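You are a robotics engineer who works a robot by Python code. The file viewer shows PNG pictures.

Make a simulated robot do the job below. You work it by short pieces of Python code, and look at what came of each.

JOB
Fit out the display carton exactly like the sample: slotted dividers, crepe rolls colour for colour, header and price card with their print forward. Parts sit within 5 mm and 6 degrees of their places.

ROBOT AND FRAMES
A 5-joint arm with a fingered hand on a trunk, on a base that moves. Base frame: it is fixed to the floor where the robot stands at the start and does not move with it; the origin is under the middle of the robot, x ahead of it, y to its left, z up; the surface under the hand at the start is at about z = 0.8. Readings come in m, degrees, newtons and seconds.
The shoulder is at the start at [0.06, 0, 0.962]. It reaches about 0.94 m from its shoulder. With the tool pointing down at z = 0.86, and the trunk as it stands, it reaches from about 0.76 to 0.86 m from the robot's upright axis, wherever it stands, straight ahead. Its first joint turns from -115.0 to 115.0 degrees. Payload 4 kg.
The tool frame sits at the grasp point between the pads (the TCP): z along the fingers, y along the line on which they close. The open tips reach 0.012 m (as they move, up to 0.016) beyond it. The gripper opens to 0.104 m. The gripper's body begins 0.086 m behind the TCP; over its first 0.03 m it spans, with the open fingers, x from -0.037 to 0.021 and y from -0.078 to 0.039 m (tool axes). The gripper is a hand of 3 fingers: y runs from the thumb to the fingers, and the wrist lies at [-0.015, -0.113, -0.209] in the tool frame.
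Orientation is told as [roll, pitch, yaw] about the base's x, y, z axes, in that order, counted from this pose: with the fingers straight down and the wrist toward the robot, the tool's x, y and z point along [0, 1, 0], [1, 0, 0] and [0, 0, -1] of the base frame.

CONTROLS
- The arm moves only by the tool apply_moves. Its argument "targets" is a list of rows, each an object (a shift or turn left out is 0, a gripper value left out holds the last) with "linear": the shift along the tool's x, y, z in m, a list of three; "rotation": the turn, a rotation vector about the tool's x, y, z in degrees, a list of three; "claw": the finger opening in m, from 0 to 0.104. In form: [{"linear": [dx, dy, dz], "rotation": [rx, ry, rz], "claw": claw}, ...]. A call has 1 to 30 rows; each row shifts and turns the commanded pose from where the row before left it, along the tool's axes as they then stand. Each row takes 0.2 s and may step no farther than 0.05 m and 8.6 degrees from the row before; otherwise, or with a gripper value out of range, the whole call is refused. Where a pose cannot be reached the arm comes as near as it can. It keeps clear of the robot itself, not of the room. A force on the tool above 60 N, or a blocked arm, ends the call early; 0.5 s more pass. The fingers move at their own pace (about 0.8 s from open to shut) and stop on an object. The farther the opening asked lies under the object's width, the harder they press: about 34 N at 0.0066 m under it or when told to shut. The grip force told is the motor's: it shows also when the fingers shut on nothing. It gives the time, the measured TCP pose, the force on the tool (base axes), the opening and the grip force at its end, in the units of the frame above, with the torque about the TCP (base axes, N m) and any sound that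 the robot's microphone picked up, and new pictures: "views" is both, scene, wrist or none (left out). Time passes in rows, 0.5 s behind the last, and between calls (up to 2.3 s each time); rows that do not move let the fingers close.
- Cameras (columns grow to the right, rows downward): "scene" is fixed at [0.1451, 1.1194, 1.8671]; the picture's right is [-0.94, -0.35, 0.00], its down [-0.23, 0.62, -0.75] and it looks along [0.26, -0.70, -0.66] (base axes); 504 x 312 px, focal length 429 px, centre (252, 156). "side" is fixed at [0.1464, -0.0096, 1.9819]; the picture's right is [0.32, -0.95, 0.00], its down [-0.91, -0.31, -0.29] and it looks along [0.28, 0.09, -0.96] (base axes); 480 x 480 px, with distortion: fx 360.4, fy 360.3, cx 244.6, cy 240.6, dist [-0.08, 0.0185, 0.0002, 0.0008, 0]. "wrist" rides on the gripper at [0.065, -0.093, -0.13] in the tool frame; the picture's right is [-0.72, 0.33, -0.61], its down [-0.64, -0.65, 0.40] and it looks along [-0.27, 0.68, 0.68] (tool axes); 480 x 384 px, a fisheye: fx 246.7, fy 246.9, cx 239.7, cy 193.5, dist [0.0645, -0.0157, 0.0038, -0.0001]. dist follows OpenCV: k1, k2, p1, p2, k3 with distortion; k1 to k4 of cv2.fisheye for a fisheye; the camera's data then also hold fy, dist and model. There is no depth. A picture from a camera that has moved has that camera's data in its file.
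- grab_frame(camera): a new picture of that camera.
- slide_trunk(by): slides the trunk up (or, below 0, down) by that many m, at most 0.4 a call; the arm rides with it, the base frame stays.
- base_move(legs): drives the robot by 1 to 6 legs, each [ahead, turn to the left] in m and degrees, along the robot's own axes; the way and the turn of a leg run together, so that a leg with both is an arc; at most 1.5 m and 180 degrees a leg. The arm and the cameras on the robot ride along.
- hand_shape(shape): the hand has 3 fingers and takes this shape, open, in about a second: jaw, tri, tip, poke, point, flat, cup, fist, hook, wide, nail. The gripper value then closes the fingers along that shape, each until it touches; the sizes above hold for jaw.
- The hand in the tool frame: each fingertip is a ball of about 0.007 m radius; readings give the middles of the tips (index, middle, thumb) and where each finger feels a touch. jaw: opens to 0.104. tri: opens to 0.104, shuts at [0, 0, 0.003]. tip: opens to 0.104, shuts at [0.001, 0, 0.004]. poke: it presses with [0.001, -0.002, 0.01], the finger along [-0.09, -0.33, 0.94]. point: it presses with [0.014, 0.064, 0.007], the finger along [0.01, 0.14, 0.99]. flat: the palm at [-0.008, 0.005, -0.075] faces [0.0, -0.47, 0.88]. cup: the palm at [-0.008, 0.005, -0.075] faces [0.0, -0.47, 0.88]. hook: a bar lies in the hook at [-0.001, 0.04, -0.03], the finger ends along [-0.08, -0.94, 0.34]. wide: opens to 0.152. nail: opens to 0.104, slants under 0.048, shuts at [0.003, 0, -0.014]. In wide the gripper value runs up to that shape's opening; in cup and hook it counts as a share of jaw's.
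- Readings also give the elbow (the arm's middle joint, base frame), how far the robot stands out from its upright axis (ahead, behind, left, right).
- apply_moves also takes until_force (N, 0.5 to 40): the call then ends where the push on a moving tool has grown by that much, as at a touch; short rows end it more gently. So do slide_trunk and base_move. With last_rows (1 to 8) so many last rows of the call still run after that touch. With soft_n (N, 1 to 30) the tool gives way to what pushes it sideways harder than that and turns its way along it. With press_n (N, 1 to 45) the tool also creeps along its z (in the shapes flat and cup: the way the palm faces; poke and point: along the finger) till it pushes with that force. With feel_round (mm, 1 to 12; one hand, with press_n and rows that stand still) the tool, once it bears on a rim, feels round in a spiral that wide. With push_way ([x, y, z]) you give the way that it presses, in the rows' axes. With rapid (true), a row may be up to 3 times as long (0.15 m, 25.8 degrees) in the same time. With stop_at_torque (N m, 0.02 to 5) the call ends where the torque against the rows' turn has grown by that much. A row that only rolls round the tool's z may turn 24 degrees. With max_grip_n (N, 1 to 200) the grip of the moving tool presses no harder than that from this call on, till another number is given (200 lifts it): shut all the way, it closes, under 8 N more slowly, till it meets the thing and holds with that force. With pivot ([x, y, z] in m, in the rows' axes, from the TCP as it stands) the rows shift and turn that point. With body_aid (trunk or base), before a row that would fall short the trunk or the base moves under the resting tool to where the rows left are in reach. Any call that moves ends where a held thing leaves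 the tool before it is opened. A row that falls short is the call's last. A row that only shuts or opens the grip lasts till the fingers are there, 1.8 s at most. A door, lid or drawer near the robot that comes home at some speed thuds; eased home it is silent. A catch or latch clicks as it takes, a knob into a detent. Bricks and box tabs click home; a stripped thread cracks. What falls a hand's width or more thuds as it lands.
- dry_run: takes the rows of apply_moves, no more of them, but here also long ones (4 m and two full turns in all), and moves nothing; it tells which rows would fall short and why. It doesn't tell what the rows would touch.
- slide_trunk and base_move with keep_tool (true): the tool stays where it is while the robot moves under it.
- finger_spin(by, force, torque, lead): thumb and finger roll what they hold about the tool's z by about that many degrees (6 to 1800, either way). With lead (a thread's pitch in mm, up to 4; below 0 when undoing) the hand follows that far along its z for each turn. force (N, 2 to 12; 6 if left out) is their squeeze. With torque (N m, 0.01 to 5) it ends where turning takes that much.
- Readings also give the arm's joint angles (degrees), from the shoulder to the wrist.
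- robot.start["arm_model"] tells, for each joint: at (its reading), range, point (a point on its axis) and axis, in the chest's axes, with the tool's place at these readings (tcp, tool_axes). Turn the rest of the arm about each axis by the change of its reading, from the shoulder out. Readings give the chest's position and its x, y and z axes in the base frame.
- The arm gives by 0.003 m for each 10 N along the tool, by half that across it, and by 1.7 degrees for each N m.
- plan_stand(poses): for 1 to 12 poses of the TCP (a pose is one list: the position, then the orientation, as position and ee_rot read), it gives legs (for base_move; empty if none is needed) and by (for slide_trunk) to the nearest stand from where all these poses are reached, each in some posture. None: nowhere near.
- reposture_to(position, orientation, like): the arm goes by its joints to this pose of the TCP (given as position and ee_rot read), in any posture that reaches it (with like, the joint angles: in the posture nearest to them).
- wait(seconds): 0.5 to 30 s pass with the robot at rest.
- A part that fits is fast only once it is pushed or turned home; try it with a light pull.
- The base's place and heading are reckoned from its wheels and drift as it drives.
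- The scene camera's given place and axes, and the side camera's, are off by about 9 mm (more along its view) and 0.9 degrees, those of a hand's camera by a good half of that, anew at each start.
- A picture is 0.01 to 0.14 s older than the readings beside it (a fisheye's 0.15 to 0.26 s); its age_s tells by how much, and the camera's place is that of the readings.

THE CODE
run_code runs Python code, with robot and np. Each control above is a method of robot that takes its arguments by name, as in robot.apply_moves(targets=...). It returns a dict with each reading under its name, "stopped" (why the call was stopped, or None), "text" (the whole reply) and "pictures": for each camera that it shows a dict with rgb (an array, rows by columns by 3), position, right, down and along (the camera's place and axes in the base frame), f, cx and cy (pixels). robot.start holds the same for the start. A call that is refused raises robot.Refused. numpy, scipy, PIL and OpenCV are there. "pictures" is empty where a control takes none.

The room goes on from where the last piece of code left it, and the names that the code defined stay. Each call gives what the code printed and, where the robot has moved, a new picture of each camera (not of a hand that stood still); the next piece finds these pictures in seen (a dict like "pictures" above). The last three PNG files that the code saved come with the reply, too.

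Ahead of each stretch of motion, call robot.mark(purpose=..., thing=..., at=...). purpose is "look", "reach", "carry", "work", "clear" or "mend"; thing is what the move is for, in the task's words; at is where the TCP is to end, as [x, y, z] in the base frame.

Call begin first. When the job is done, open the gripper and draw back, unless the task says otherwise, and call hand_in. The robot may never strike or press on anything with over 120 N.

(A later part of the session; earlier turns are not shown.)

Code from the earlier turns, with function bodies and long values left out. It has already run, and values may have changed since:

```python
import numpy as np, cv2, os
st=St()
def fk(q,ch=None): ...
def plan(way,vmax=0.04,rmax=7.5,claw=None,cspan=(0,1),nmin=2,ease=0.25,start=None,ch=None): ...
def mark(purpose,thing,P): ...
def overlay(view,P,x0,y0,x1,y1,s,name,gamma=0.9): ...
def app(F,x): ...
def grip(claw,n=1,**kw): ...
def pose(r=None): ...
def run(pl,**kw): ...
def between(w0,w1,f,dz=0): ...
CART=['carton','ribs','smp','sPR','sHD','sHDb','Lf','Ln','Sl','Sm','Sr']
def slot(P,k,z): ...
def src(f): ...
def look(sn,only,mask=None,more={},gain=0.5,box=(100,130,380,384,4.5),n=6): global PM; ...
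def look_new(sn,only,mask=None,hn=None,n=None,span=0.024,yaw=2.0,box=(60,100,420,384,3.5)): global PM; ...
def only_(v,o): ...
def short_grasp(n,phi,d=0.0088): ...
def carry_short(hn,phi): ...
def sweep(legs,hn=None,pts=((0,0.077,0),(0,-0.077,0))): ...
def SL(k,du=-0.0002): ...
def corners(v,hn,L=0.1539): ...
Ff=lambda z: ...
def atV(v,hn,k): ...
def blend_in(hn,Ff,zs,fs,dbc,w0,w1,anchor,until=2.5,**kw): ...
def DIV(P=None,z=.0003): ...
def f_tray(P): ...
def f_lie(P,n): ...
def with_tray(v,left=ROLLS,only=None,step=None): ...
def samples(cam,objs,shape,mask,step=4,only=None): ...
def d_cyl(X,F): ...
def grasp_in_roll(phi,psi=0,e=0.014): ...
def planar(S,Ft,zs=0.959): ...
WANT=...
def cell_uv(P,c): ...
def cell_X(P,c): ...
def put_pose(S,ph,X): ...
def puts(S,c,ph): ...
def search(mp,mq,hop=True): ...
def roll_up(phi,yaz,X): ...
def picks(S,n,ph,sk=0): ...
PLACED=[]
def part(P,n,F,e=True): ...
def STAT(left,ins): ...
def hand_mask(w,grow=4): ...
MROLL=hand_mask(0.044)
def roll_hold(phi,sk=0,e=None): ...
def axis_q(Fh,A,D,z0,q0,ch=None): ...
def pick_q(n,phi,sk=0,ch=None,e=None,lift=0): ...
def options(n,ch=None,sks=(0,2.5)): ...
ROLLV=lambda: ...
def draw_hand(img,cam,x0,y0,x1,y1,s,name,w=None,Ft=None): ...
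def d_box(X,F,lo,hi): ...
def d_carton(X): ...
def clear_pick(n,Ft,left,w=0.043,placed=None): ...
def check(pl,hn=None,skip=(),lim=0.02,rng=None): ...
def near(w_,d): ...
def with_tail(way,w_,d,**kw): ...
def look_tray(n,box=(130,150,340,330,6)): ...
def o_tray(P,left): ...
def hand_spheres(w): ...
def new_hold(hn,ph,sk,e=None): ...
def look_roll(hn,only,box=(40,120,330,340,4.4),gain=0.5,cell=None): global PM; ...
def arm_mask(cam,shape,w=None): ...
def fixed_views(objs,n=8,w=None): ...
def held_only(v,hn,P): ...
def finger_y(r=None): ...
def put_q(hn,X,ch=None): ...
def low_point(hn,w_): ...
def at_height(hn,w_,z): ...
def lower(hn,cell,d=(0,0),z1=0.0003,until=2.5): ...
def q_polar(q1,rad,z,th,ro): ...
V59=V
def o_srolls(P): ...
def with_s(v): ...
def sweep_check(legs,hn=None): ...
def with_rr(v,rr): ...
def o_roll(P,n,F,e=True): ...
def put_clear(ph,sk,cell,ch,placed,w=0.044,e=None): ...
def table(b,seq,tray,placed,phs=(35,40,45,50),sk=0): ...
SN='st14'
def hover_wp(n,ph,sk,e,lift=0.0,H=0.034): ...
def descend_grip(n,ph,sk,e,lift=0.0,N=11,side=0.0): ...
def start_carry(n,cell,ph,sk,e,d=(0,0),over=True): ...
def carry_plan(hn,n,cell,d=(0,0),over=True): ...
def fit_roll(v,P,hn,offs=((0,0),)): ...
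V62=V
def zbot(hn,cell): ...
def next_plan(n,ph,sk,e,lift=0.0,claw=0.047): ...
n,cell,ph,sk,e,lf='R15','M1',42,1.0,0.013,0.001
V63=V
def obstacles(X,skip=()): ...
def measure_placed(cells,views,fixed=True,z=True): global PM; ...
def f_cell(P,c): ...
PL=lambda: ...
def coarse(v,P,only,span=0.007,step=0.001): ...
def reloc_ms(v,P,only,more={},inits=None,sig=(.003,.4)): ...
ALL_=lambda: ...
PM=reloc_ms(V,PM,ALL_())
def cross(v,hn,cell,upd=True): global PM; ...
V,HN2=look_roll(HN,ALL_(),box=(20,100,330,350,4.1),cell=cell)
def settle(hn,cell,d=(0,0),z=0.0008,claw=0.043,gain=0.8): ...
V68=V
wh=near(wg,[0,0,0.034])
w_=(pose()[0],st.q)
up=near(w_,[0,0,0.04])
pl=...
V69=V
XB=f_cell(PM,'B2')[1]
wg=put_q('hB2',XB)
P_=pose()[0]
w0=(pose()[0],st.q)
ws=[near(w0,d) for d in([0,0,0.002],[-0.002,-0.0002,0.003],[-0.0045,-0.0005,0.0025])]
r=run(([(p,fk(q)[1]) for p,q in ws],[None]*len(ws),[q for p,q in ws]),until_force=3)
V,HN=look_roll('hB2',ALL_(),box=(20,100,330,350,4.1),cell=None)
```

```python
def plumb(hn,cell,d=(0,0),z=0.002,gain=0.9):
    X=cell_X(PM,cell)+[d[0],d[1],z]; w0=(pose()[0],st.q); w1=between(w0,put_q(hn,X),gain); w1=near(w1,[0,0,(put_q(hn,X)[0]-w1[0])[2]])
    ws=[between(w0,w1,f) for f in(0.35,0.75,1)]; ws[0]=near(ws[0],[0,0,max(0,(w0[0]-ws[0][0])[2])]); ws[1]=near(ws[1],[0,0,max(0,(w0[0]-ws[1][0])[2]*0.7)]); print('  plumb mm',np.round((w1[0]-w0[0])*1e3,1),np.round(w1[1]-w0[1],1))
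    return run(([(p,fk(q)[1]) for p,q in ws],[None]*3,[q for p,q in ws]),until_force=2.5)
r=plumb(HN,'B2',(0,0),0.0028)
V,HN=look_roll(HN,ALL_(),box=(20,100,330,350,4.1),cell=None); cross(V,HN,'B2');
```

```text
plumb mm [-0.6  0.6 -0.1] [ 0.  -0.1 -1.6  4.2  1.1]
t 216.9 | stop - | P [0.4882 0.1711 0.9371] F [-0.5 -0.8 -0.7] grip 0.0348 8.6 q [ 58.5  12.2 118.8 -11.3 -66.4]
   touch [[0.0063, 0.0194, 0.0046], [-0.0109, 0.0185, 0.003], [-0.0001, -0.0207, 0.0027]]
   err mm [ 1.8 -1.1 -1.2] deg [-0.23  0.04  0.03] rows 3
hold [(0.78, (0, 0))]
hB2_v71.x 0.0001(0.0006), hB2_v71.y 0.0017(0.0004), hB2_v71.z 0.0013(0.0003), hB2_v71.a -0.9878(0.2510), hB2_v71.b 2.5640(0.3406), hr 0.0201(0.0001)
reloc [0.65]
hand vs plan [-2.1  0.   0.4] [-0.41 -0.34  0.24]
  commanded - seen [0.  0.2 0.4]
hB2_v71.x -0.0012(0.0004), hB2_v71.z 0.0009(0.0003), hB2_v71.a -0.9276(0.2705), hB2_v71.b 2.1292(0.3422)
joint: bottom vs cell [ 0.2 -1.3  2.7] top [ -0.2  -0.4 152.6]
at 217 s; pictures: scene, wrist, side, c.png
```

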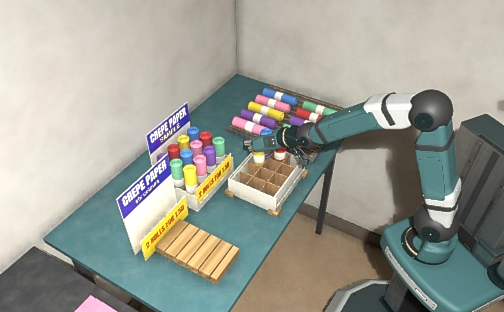

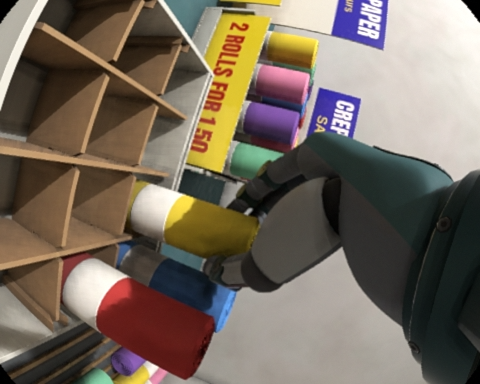

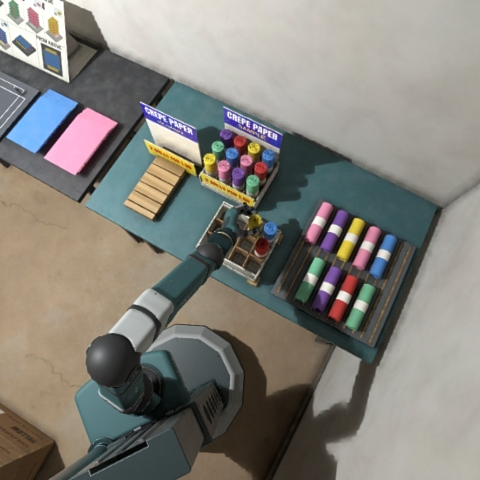

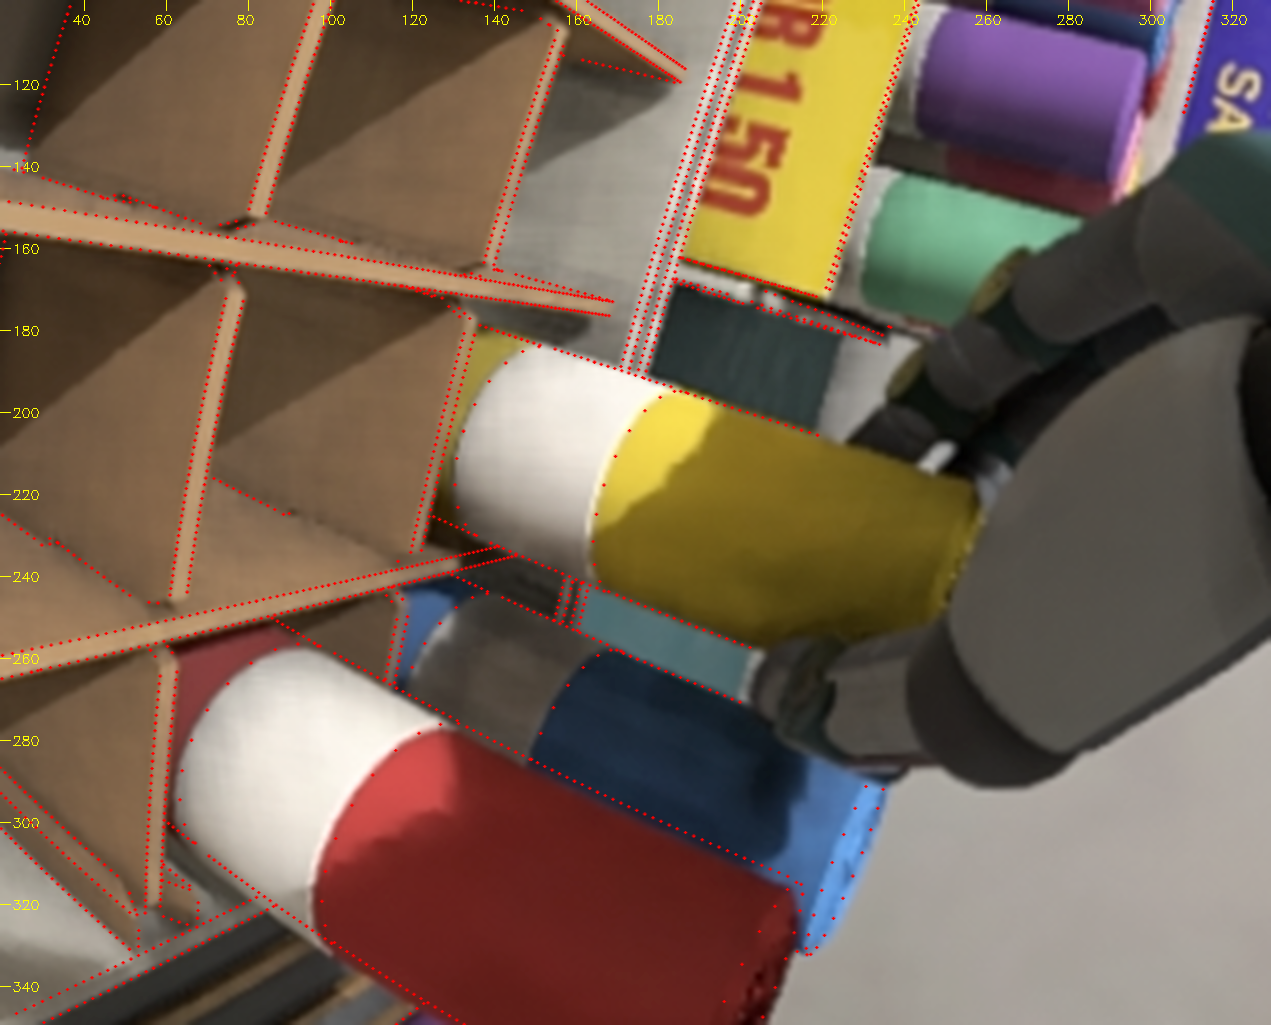

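```python
V71=V
def release(cell,claw=0.045,d=(0,0)):
    mark('clear',WANT[cell]+' crepe roll',pose()[0]+[0,0,0.04]); r=grip(claw)
    if cell not in PLACED: PLACED.append(cell)
    PM['in'+cell+'.x'],PM['in'+cell+'.y']=d
    v=look(SN,[x for x in ALL_() if not x.startswith(cell)],mask=MROLL,box=None); return v
_cp=clear_pick
def clear_pick(n,Ft,left,w=0.043,placed=None):
    o=_cp(n,Ft,left,w,placed)
    if 'tray' in o: o['tray']=(round(o['tray'][0]-3.6,1),o['tray'][1])
    o.pop('wall',None); return o
V72=release('B2',0.046)
n,cell,ph,sk,e,lf='R04','F1',33,1.0,0.015,0.001
pl,c_=next_plan(n,ph,sk,e,lf); assert c_>0.011
mark('reach','green crepe roll',app(f_lie(PM,n),[0,0,0.135]))
r=run(pl); V=look_tray(n,box=(60,130,340,330,4.5))
vs_=measure_placed(PLACED,[V72],z=False); vs_=measure_placed(PLACED,[],z=False); overlay(vs_[-1],PM,225,190,295,265,13,'b.png');
```

```text
t 217.9 | stop - | P [0.4842 0.1722 0.9387] F [-0.1  0.7  0.3] grip 0.044 0.1 q [ 58.5  12.2 118.8 -11.3 -66.4]
   mean force [-0.3, 0.15, -0.13]
   tips [[0.006, 0.0294, 0.005], [-0.0108, 0.0301, 0.0032], [0.0003, -0.0309, 0.0023]]
reloc [0.64]
hand vs plan [ 0.3 -0.6 -0.5] [-0.04  0.41 -0.02]
  commanded - seen [0.1 0.1 0.2]
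R04 psi -7.8 q [104.   35.4  94.6   8.1  54.3] {'R03': (3.0, 'thumb'), 'tray': (2.9, 'middle'), 'rail': (7.1, 'middle')}
  rows 27 q min [ 59.   7.  92. -10. -66.] max [104.3  32.9 118.4  13.7  54.3] {'R04': (15.6, 'middle', 26)}
t 223.6 | stop - | P [ 0.3716 -0.2534  0.8666] F [-0.2 -0.3  0. ] grip 0.0459 0.0 q [104.1  32.9  92.7  12.8  54.4]
   err mm [-2.2  1.8 -2.5] deg [ 0.21  0.04 -0.21] rows 27
reloc [0.66]
R04.u -0.0004(0.0001), R04.v 0.0001(0.0001)
hand vs plan [-0.1 -2.6 -3.3] [ 0.6  -0.19  0.01]
  commanded - seen [ 0.1 -0.5  0.7]
tool in roll [ 34.9  -7.9 134.7]
v72 n 157 / 219 med|r| 0.29
scene_now n 152 / 172 med|r| 0.41
side_now n 119 / 153 med|r| 0.32
{'B1': [0.8, -0.5], 'M1': [-1.5, -2.4], 'B2': [-1.2, -0.8]} rfz 0.81
scene_now n 160 / 169 med|r| 0.38
side_now n 124 / 153 med|r| 0.29
{'B1': [1.4, 0.5], 'M1': [-0.7, -2.6], 'B2': [-2.0, -2.9]} rfz 0.81
at 224 s; pictures: scene, wrist, side, c.png, b.png
```

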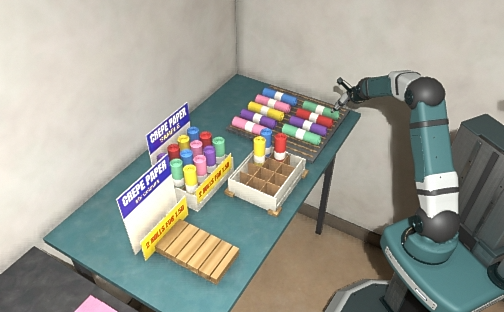

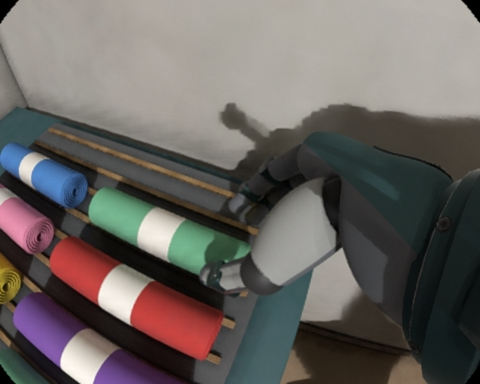

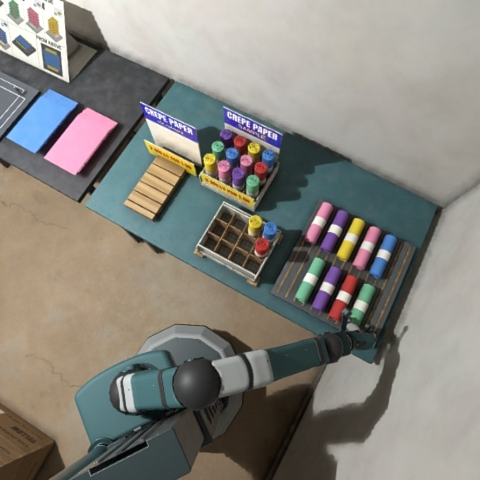

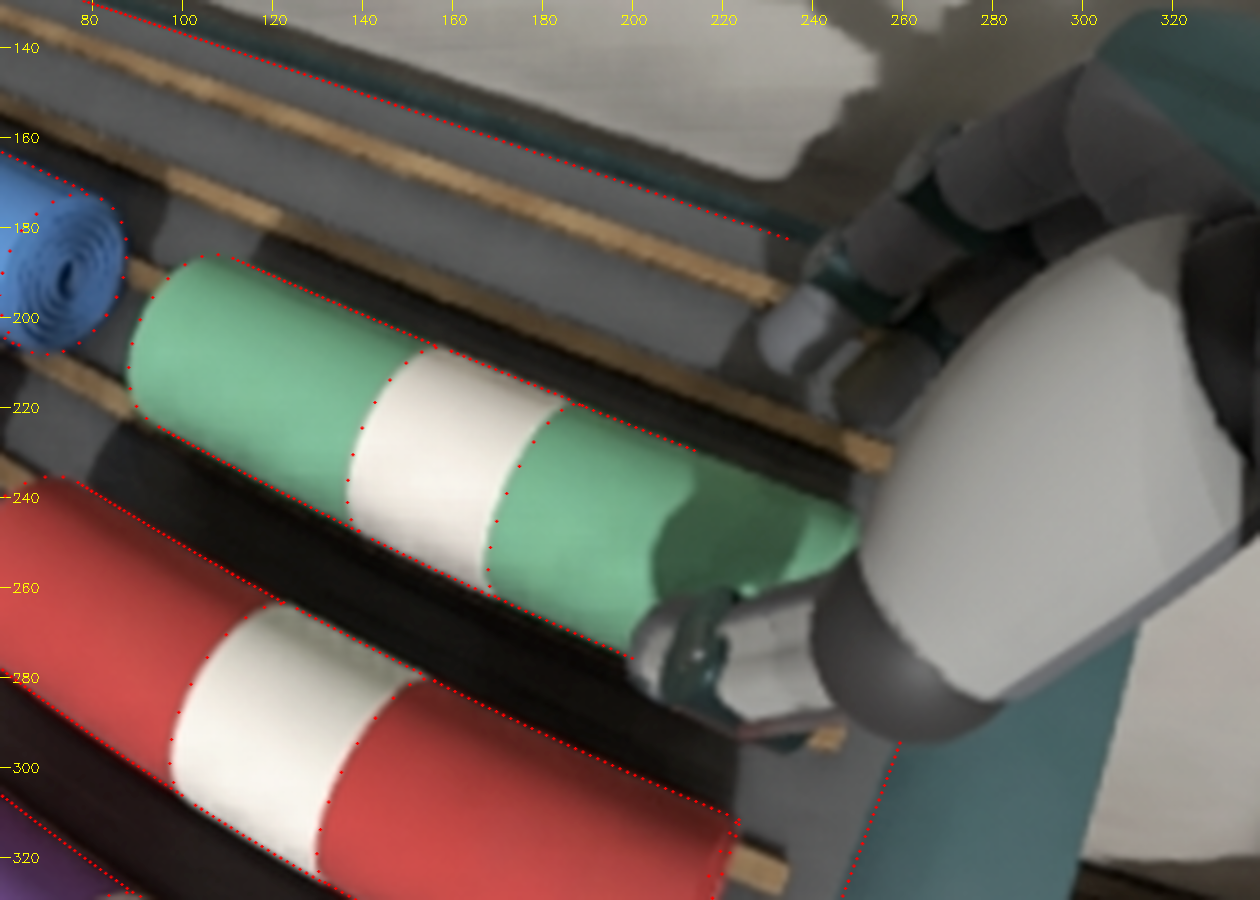

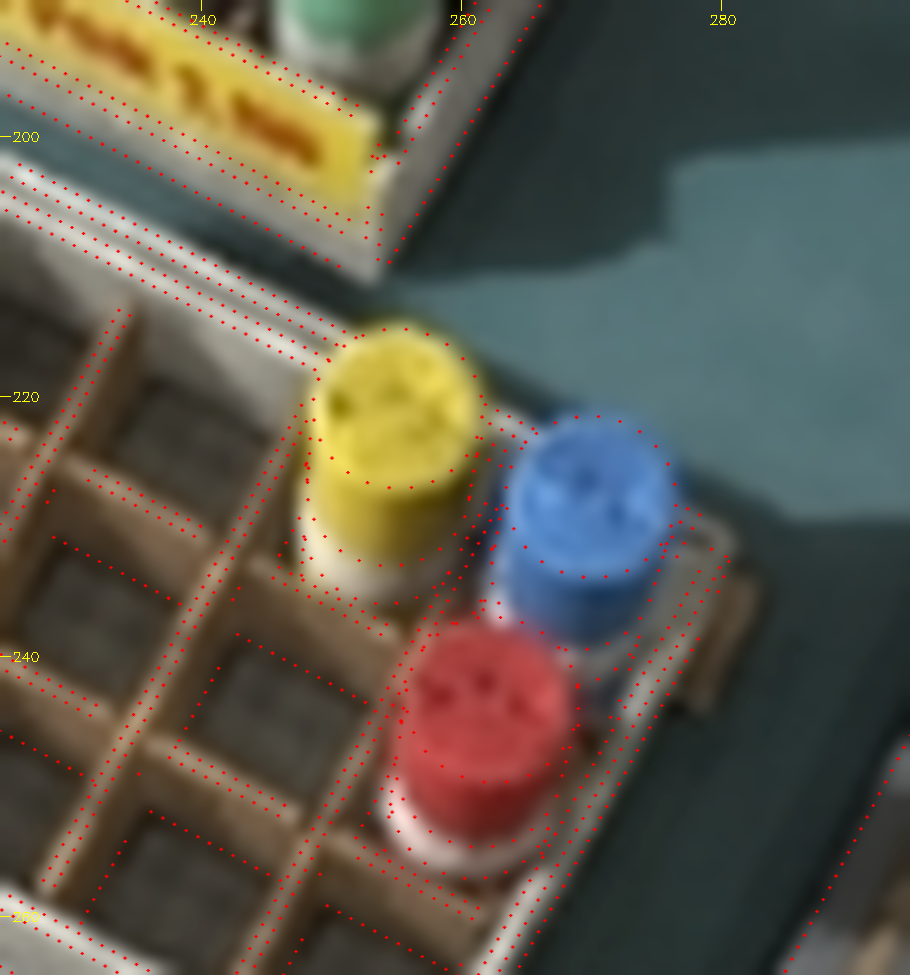

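```python
ok=descend_grip(n,ph,sk,e,lf,side=0.0005); assert ok
HN,pl,c_=start_carry(n,cell,ph,sk,e,(-0.001,-0.001),over=False); assert c_>0.011
mark('carry','green crepe roll',cell_X(PM,cell)+[0,0,0.136])
r=run(pl)
V,HN=look_roll(HN,CART+ROLLV(),box=(20,60,330,350,4.1),cell=cell); cross(V,HN,cell); V74=V
vs_=measure_placed(PLACED,[V],z=False,fixed=False)
```

```text
psi -8.8 dist 31.8 side [ 0.4 -2.4 -0.4]
t 225.5 | stop - | P [ 0.3731 -0.2514  0.8345] F [-0.4  0.2  0.1] grip 0.0459 0.1 q [103.8  35.   94.8   9.1  54.7]
   err mm [-0.2 -0.3 -0.9] deg [-0.16  0.15 -0.43] rows 8
t 227.5 | stop - | P [ 0.3729 -0.2517  0.8349] F [ 0.1 -2.4 -0.2] grip 0.032 11.4 q [103.8  35.   94.8   9.   54.7]
   mean force [-0.06, -0.76, -0.11]
   touch [[0.0052, 0.019, 0.0036], [-0.013, 0.02, 0.0077], [-0.001, -0.0198, 0.004]]
   tips [[0.0063, 0.0244, 0.0036], [-0.0112, 0.0235, 0.004], [0.0005, -0.0254, 0.0032]]
  rows 27 q min [ 65. -14.  94.  -1. -67.] max [103.9  34.4 131.   17.9  54.6] {'M1': (13.9, 'roll', 24), 'carton': (12.9, 'roll', 26)}
t 233.1 | stop - | P [0.3787 0.1193 1.0129] F [-1.1 -0.7 -1. ] grip 0.0314 11.3 q [ 64.7 -10.4 130.9  -1.2 -66.9]
   touch [[0.0053, 0.0194, 0.005], [-0.0105, 0.0182, 0.0033], [0.0002, -0.0197, 0.0033]]
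   err mm [ 2.7  1.3 -2.2] deg [ 0.11  0.34 -0.22] rows 27
hold [(0.74, (0, 0))]
hR04_v74.x -0.0014(0.0006), hR04_v74.y 0.0009(0.0004), hR04_v74.z -0.0018(0.0003), hR04_v74.a 0.2225(0.1207), hR04_v74.b 4.0112(0.1690), hr 0.0200(0.0001)
reloc [0.66]
hand vs plan [0.8 5.3 0.2] [ 0.07  0.42 -0.06]
  commanded - seen [-0.2 -0.6  0.4]
bottom vs cell [-1.7  2.8 76.7] top [ -1.3   4.5 226.7]
hR04_v74.x -0.0020(0.0003), hR04_v74.z -0.0025(0.0002), hR04_v74.a 0.1553(0.1272), hR04_v74.b 4.0231(0.1553)
joint: bottom vs cell [-0.9  2.7 76.8] top [ -0.7   4.2 226.8]
v74 n 130 / 143 med|r| 0.23
{'B1': [0.3, -0.9], 'M1': [-1.5, -1.9], 'B2': [-2.3, -2.9]} rfz 0.81
at 233 s; pictures: scene, wrist, side, c.png
```

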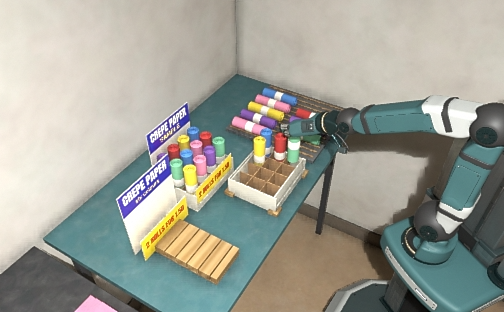

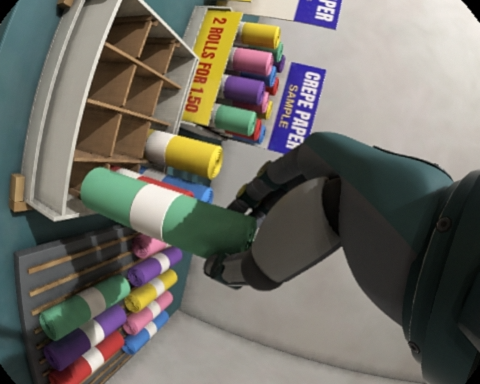

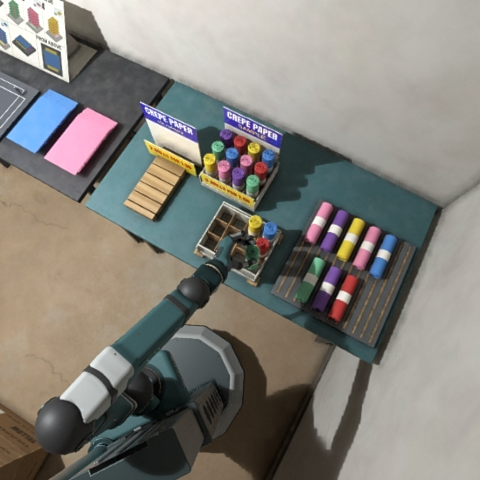

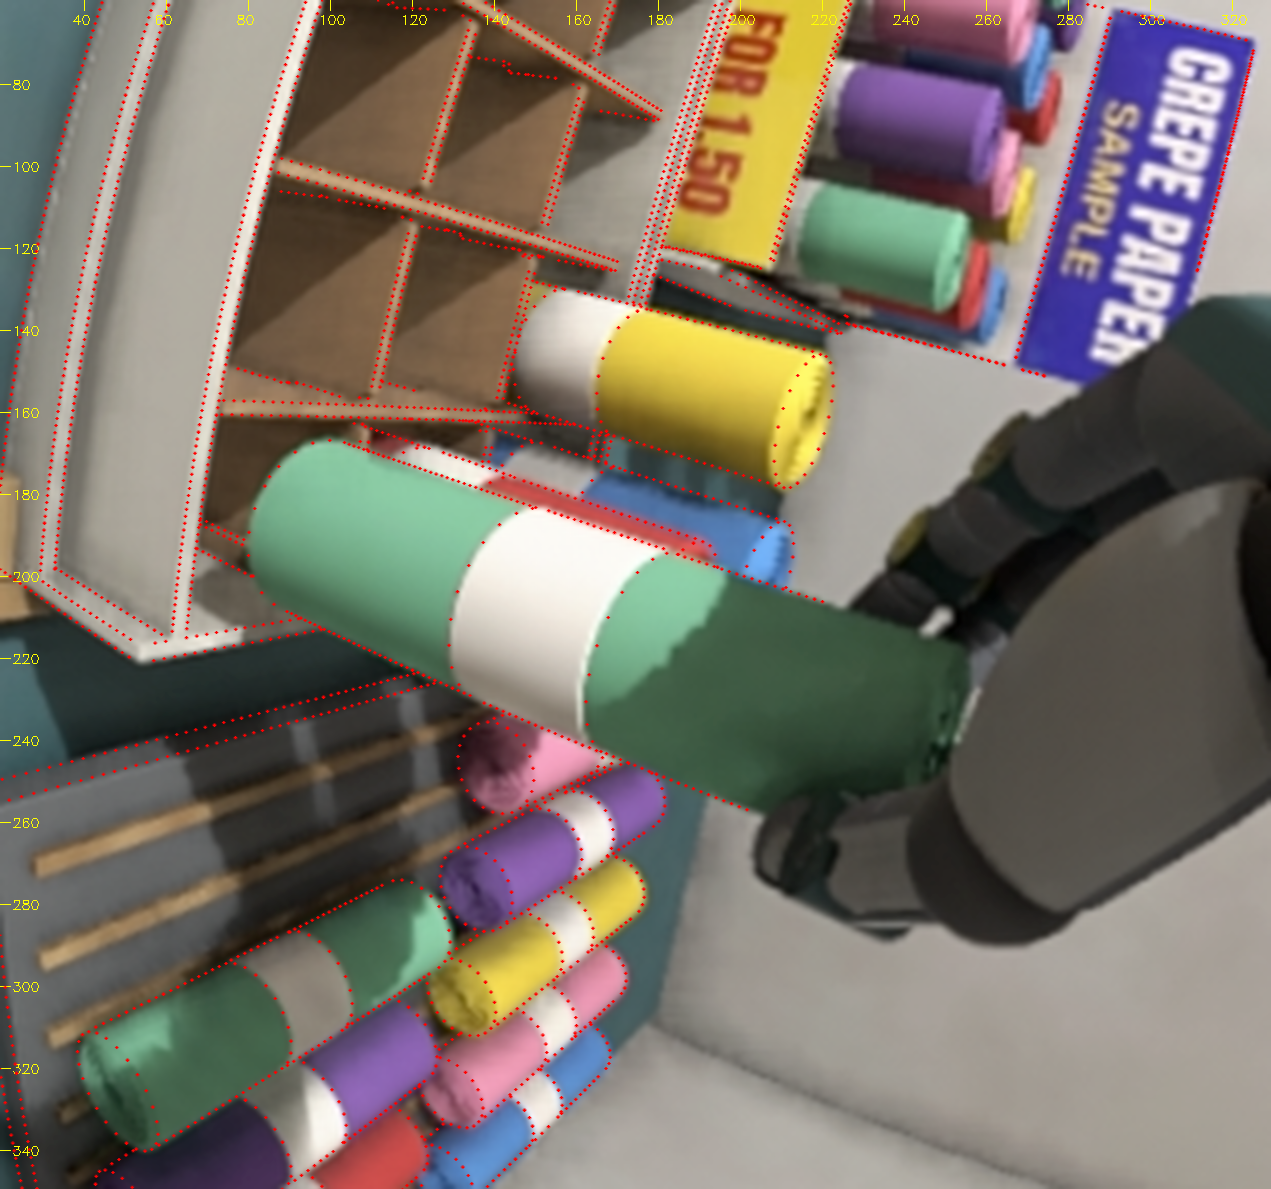

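```python
r=lower(HN,cell,(-0.0012,-0.0005),z1=0.003)
V,HN=look_roll(HN,CART+ROLLV(),box=(20,60,330,350,4.1),cell=None); F=cross(V,HN,cell); V75=V
vs_=measure_placed(PLACED,[V74,V75],z=False,fixed=False)
```

```text
correction mm [-0.3 -3.9  0.1] q [ 0.5  0.1 -0.2  0.2  0.9]
  rows 17 q min [ 65. -10. 131. -15. -67.] max [ 65.3  -2.7 137.1  -1.6 -66.2] {}
t 236.9 | stop - | P [0.3777 0.12   0.9412] F [-0.2  0.6 -0.2] grip 0.0327 11.3 q [ 65.2  -2.5 137.  -15.1 -66.2]
   touch [[0.0074, 0.0184, 0.0034], [-0.0103, 0.0178, 0.002], [-0.0003, -0.0211, 0.0038]]
   err mm [ 1.3  1.2 -0.4] deg [ 0.03  0.09 -0.28] rows 17
hold [(0.71, (0, 0))]
hR04_v75.x -0.0006(0.0006), hR04_v75.y 0.0014(0.0004), hR04_v75.z -0.0023(0.0003), hR04_v75.a 1.1019(0.3220), hR04_v75.b 5.3640(0.4360), hr 0.0200(0.0001)
reloc [0.68]
hand vs plan [ 1.3  1.3 -1.1] [ 0.04 -0.01  0.1 ]
  commanded - seen [-0.4 -0.2  0.2]
hR04_v75.x -0.0016(0.0003), hR04_v75.z -0.0025(0.0003), hR04_v75.a 1.2265(0.2877), hR04_v75.b 4.9519(0.3633)
joint: bottom vs cell [-1.3 -2.4  2. ] top [ -0.5   1.2 152. ]
v74 n 124 / 138 med|r| 0.25
v75 n 82 / 83 med|r| 0.19
{'B1': [-1.7, -2.4], 'M1': [-1.5, -2.0], 'B2': [-2.6, -3.0]} rfz 0.81
at 237 s; pictures: scene, wrist, side, c.png
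```

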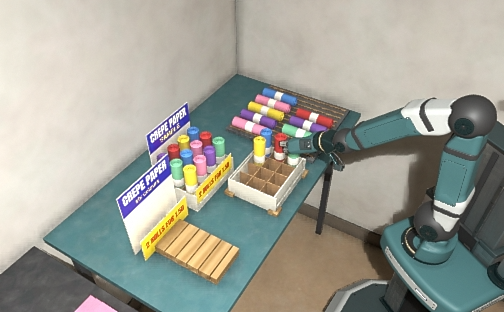

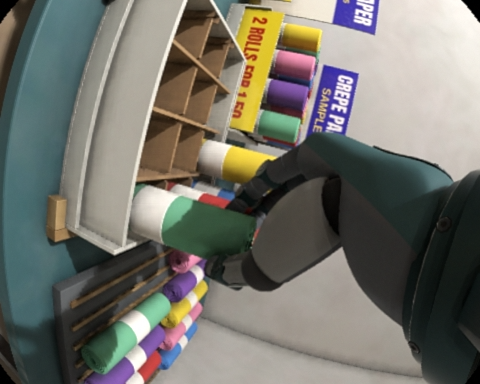

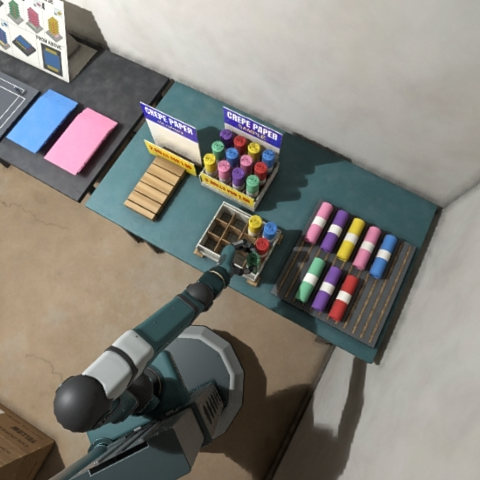

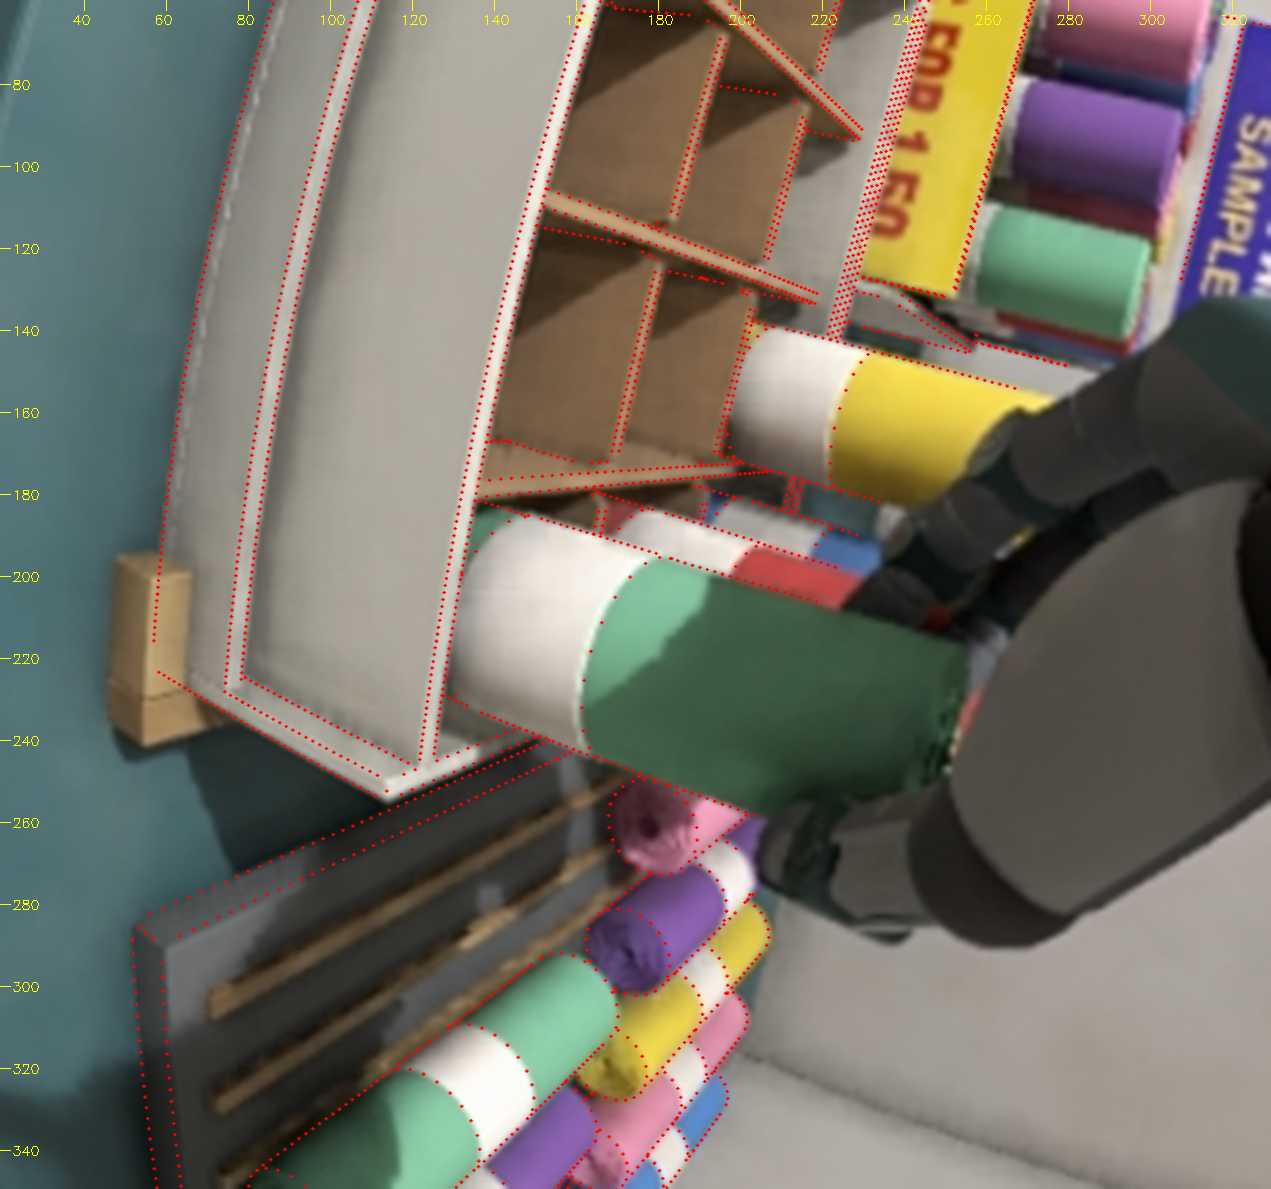

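```python
r=plumb(HN,cell,(-0.001,0),0.0022,gain=0.8)
V76=release(cell,0.046,(-0.001,0))
def next_plan(n,ph,sk,e,lift=0.0,claw=0.047):
    wh,d,Fg=hover_wp(n,ph,sk,e,lift); w_=(pose()[0],st.q); up=near(w_,[0,0,0.062]); Lv=up[0][1]-wh[0][1]
    f1=np.clip((up[0][1]-0.04)/Lv,0.2,0.7); f2=min(0.9,max(f1+0.2,0.8))
    a=between(up,wh,f1); a=near(a,[0,0,1.0-a[0][2]]); b=between(up,wh,f2); b=near(b,[0,0,max(0,0.93-b[0][2])])
    pre=[near(w_,[0,0,z]) for z in(0.003,0.011,0.023,0.037)]; s0=(pre[-1][0],fk(pre[-1][1])[1])
    way=[between(up,a,0.12,0.002),a,b,near(wh,d*0.008)]
    poses,claws,J=plan(way,vmax=0.04,rmax=7.5,claw=claw,cspan=(0.3,0.7),start=s0)
    poses=[(p,fk(q)[1]) for p,q in pre]+poses; J=[q for p,q in pre]+J; claws=[st.claw]*4+claws
    for f in(0.4,0.0):
        p,q=near(wh,d*0.008*f); poses.append((p,fk(q)[1])); claws.append(claws[-1]); J.append(q)
    pl=(poses,claws,J); return pl,check(pl,rng=(4,0))
n,cell,ph,sk,e,lf='R03','B3',39,1.0,0.015,0.001
pl,c_=next_plan(n,ph,sk,e,lf); print(np.round((np.array([p for p,R in pl[0][:9]])-pose()[0])*1e3).T); assert c_>0.011
mark('reach','red crepe roll',app(f_lie(PM,n),[0,0,0.135]))
r=run(pl); V=look_tray(n,box=(60,130,340,330,4.5))
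vs_=measure_placed(['F1'],[V76],z=False,fixed=False); P0=dict(PM); vs_=measure_placed(PLACED,[],z=False); overlay(vs_[-1],PM,225,195,295,275,12,'b.png'); PM=P0
```

```text
plumb mm [ 0.1 -0.5  0.1] [ 0.1  0.  -0.1  0.1  1.3]
t 237.7 | stop - | P [0.3775 0.12   0.9405] F [-0.2 -1.5  0.7] grip 0.0327 11.2 q [ 65.2  -2.6 137.  -15.2 -65.4]
   touch [[0.0073, 0.0184, 0.004], [-0.01, 0.0168, 0.0017], [0.0014, -0.0211, 0.0025]]
   err mm [ 0.2  0.6 -0.3] deg [-0.43 -0.04  0.09] rows 3
t 238.8 | stop - | P [0.3777 0.1192 0.9408] F [ 0.4  0.1 -0.1] grip 0.0455 0.0 q [ 65.3  -2.4 136.9 -15.2 -65.4]
   mean force [0.11, 0.07, 0.13]
   tips [[0.0063, 0.0299, 0.0037], [-0.011, 0.0296, 0.0039], [-0.0001, -0.0314, 0.0029]]
reloc [0.67]
hand vs plan [-0.2  0.2 -1.4] [-0.4   0.11  0.27]
  commanded - seen [-0.3 -0.1  0.2]
R03 psi -7.7 q [100.4  29.4 108.   -3.4  60.5] {'R02': (2.9, 'thumb'), 'tray': (2.2, 'middle'), 'rail': (6.6, 'middle')}
  rows 29 q min [ 65.  -9. 106. -15. -65.] max [100.8  26.3 136.7   6.   60.5] {'F1': (19.4, 'index', 4), 'R03': (15.0, 'middle', 28)}
[[  0.   0.   0.   0.  -0.  -0.  -0.  -0.  -1.]
 [  0.   0.   0.   0.  -2.  -9. -22. -38. -53.]
 [  3.  11.  23.  37.  44.  63.  64.  63.  62.]]
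t 245.0 | stop - | P [ 0.3707 -0.1949  0.8703] F [-0.1 -0.2 -0.3] grip 0.0463 0.0 q [100.8  25.9 106.8   1.3  60.7]
   err mm [-3.1  0.4  1.2] deg [-0.04 -0.16 -0.4 ] rows 29
reloc [0.6, 0.6, 0.6, 0.21, 0.6]
R03.u -0.0002(0.0001), R03.v -0.0003(0.0001)
hand vs plan [-2.1 -3.9  1.7] [-0.2  -0.3  -0.26]
  commanded - seen [ 0.9 -0.3 -0.6]
tool in roll [ 39.9  -8.7 136.9]
v76 n 52 / 55 med|r| 0.26
{'F1': [-0.9, -0.2]} rfz 0.81
scene_now n 204 / 231 med|r| 0.36
side_now n 160 / 198 med|r| 0.27
{'B1': [1.2, 0.6], 'M1': [-1.2, -2.6], 'B2': [-2.0, -3.1], 'F1': [0.3, 0.5]} rfz 0.81
at 245 s; pictures: scene, wrist, side, c.png, b.png
```

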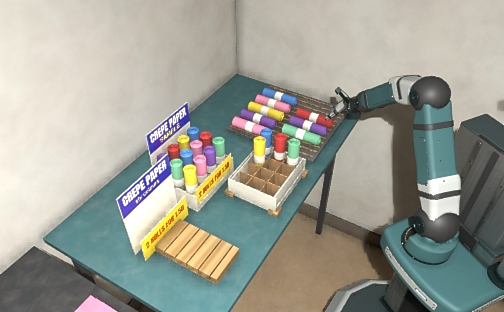

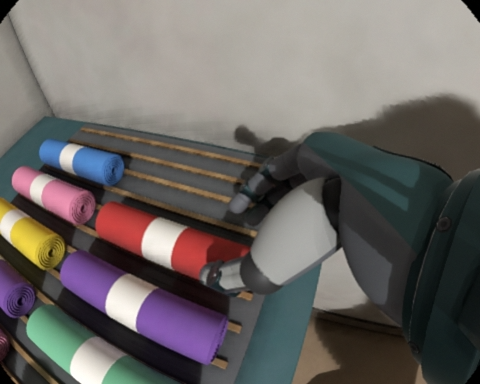

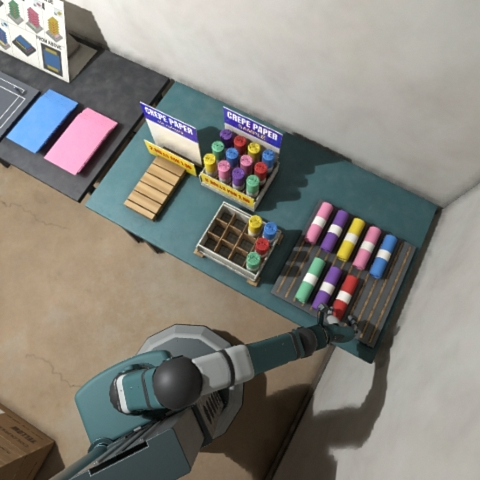

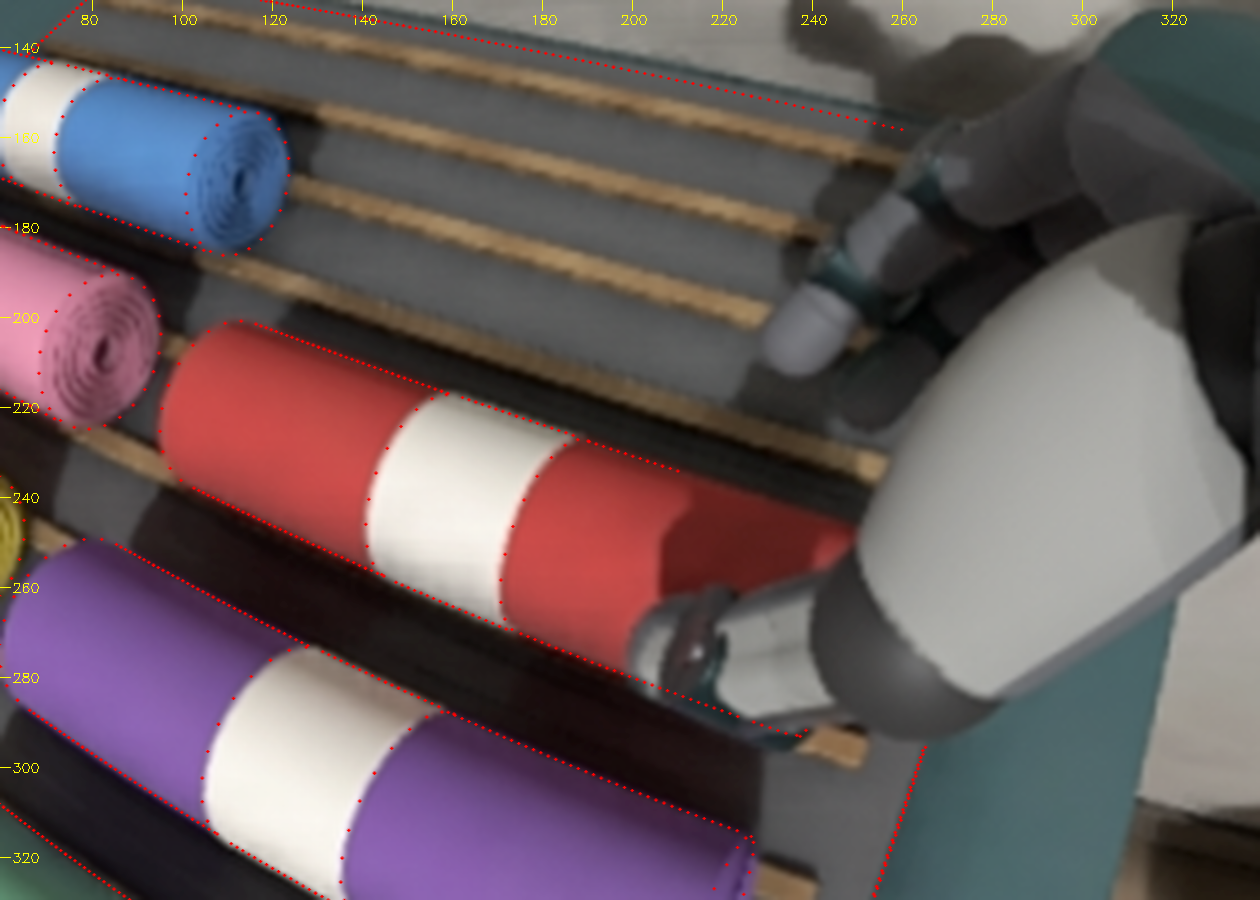

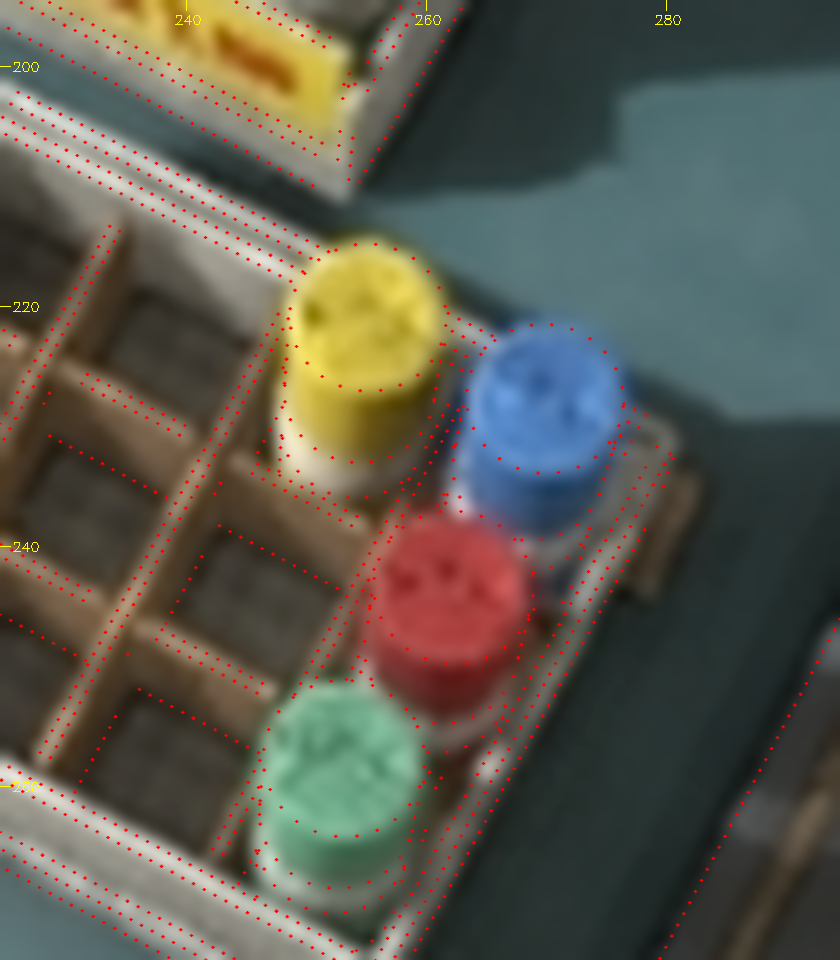

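```python
import inspect
ok=descend_grip(n,ph,sk,e,lf,side=0.0005); print(ok, st.claw, st.r.get('opening'), st.r.get('touch'))
if ok:
    HN,pl,c_=start_carry(n,cell,ph,sk,e,(0.001,0.001),over=True); print(c_)
```

```text
psi -8.0 dist 35.7 side [-1.1 -3.  -0.4]
t 247.0 | stop - | P [ 0.372  -0.1924  0.8341] F [0.3 0.2 1.7] grip 0.0463 0.0 q [100.2  29.1 108.3  -3.1  61.1]
   touch [None, [-0.0161, 0.0293, 0.0126], None]
   err mm [-1.5 -0.9 -1.2] deg [ 0.44 -0.05 -0.45] rows 8
t 248.3 | stop - | P [ 0.373  -0.191   0.8339] F [-0.9 -0.8  1. ] grip 0.0345 8.3 q [100.2  29.2 108.4  -3.1  61.2]
   mean force [-0.11, -0.71, 1.12]
   touch [[0.0065, 0.0195, 0.0047], [-0.0115, 0.0195, 0.0043], [-0.0005, -0.0193, 0.0031]]
   tips [[0.0065, 0.0249, 0.0036], [-0.0111, 0.0247, 0.004], [0.0006, -0.0248, 0.0035]]
True 0.0 None [[0.0065, 0.0195, 0.0047], [-0.0115, 0.0195, 0.0043], [-0.0005, -0.0193, 0.0031]]
  rows 30 q min [ 53.   1.  97.  -2. -62.] max [100.2  28.4 109.9  27.5  60.8] {'B1': (14.4, 'roll', 13), 'M1': (21.7, 'roll', 14), 'B2': (17.9, 'roll', 29), 'carton': (12.9, 'roll', 29)}
0.012856651949507344
at 248 s; pictures: scene, wrist, side
```

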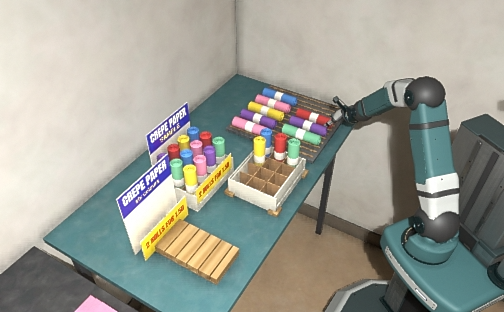

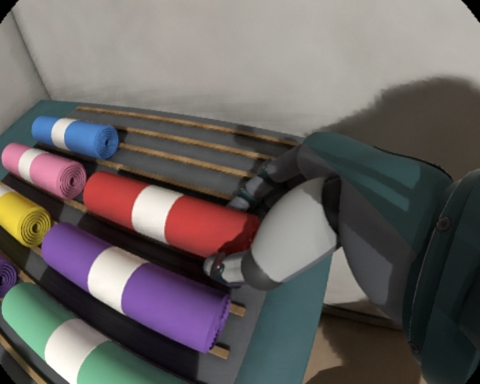

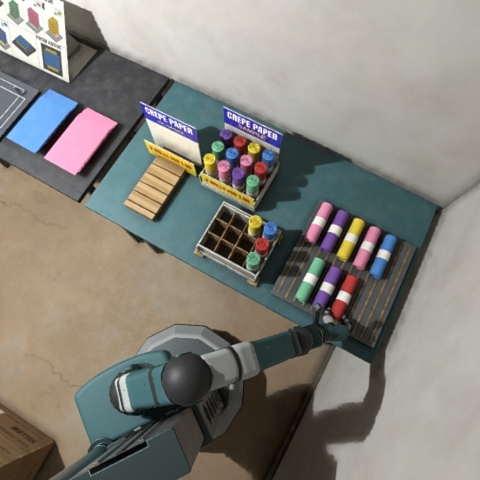

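```python
mark('carry','red crepe roll',pl[0][-1][0]); r=run(pl)
V,HN=look_roll(HN,CART+ROLLV(),box=(40,60,400,340,3.5),cell=cell)
cross(V,HN,cell)
```

```text
t 254.6 | stop - | P [0.4877 0.2244 1.0167] F [-0.2  0.5 -1.5] grip 0.0337 7.9 q [ 53.2   6.8 109.3   7.3 -61.9]
   touch [[0.006, 0.0193, 0.0039], [-0.0086, 0.0189, 0.0024], [0.0003, -0.0191, 0.0036]]
   err mm [ 3.8 -2.4  1.6] deg [ 0.06  0.22 -0.26] rows 30
hold [(0.83, (0, 0))]
hR03_v78.x -0.0004(0.0006), hR03_v78.y 0.0000(0.0004), hR03_v78.z -0.0015(0.0003), hR03_v78.a 0.2417(0.1223), hR03_v78.b 5.8054(0.1713), hr 0.0201(0.0001)
reloc [0.73]
hand vs plan [5.1 3.2 3.3] [ 0.14  0.17 -0.08]
  commanded - seen [-1.5  0.5  0. ]
bottom vs cell [ 8.4  1.2 80.4] top [  4.5   5.8 230.2]
hR03_v78.x 0.0005(0.0003), hR03_v78.z -0.0012(0.0002), hR03_v78.a 0.2122(0.1301), hR03_v78.b 5.8679(0.1554)
joint: bottom vs cell [ 7.6  1.3 81.5] top [  3.5   5.9 231.4]
at 255 s; pictures: scene, wrist, side, c.png
```

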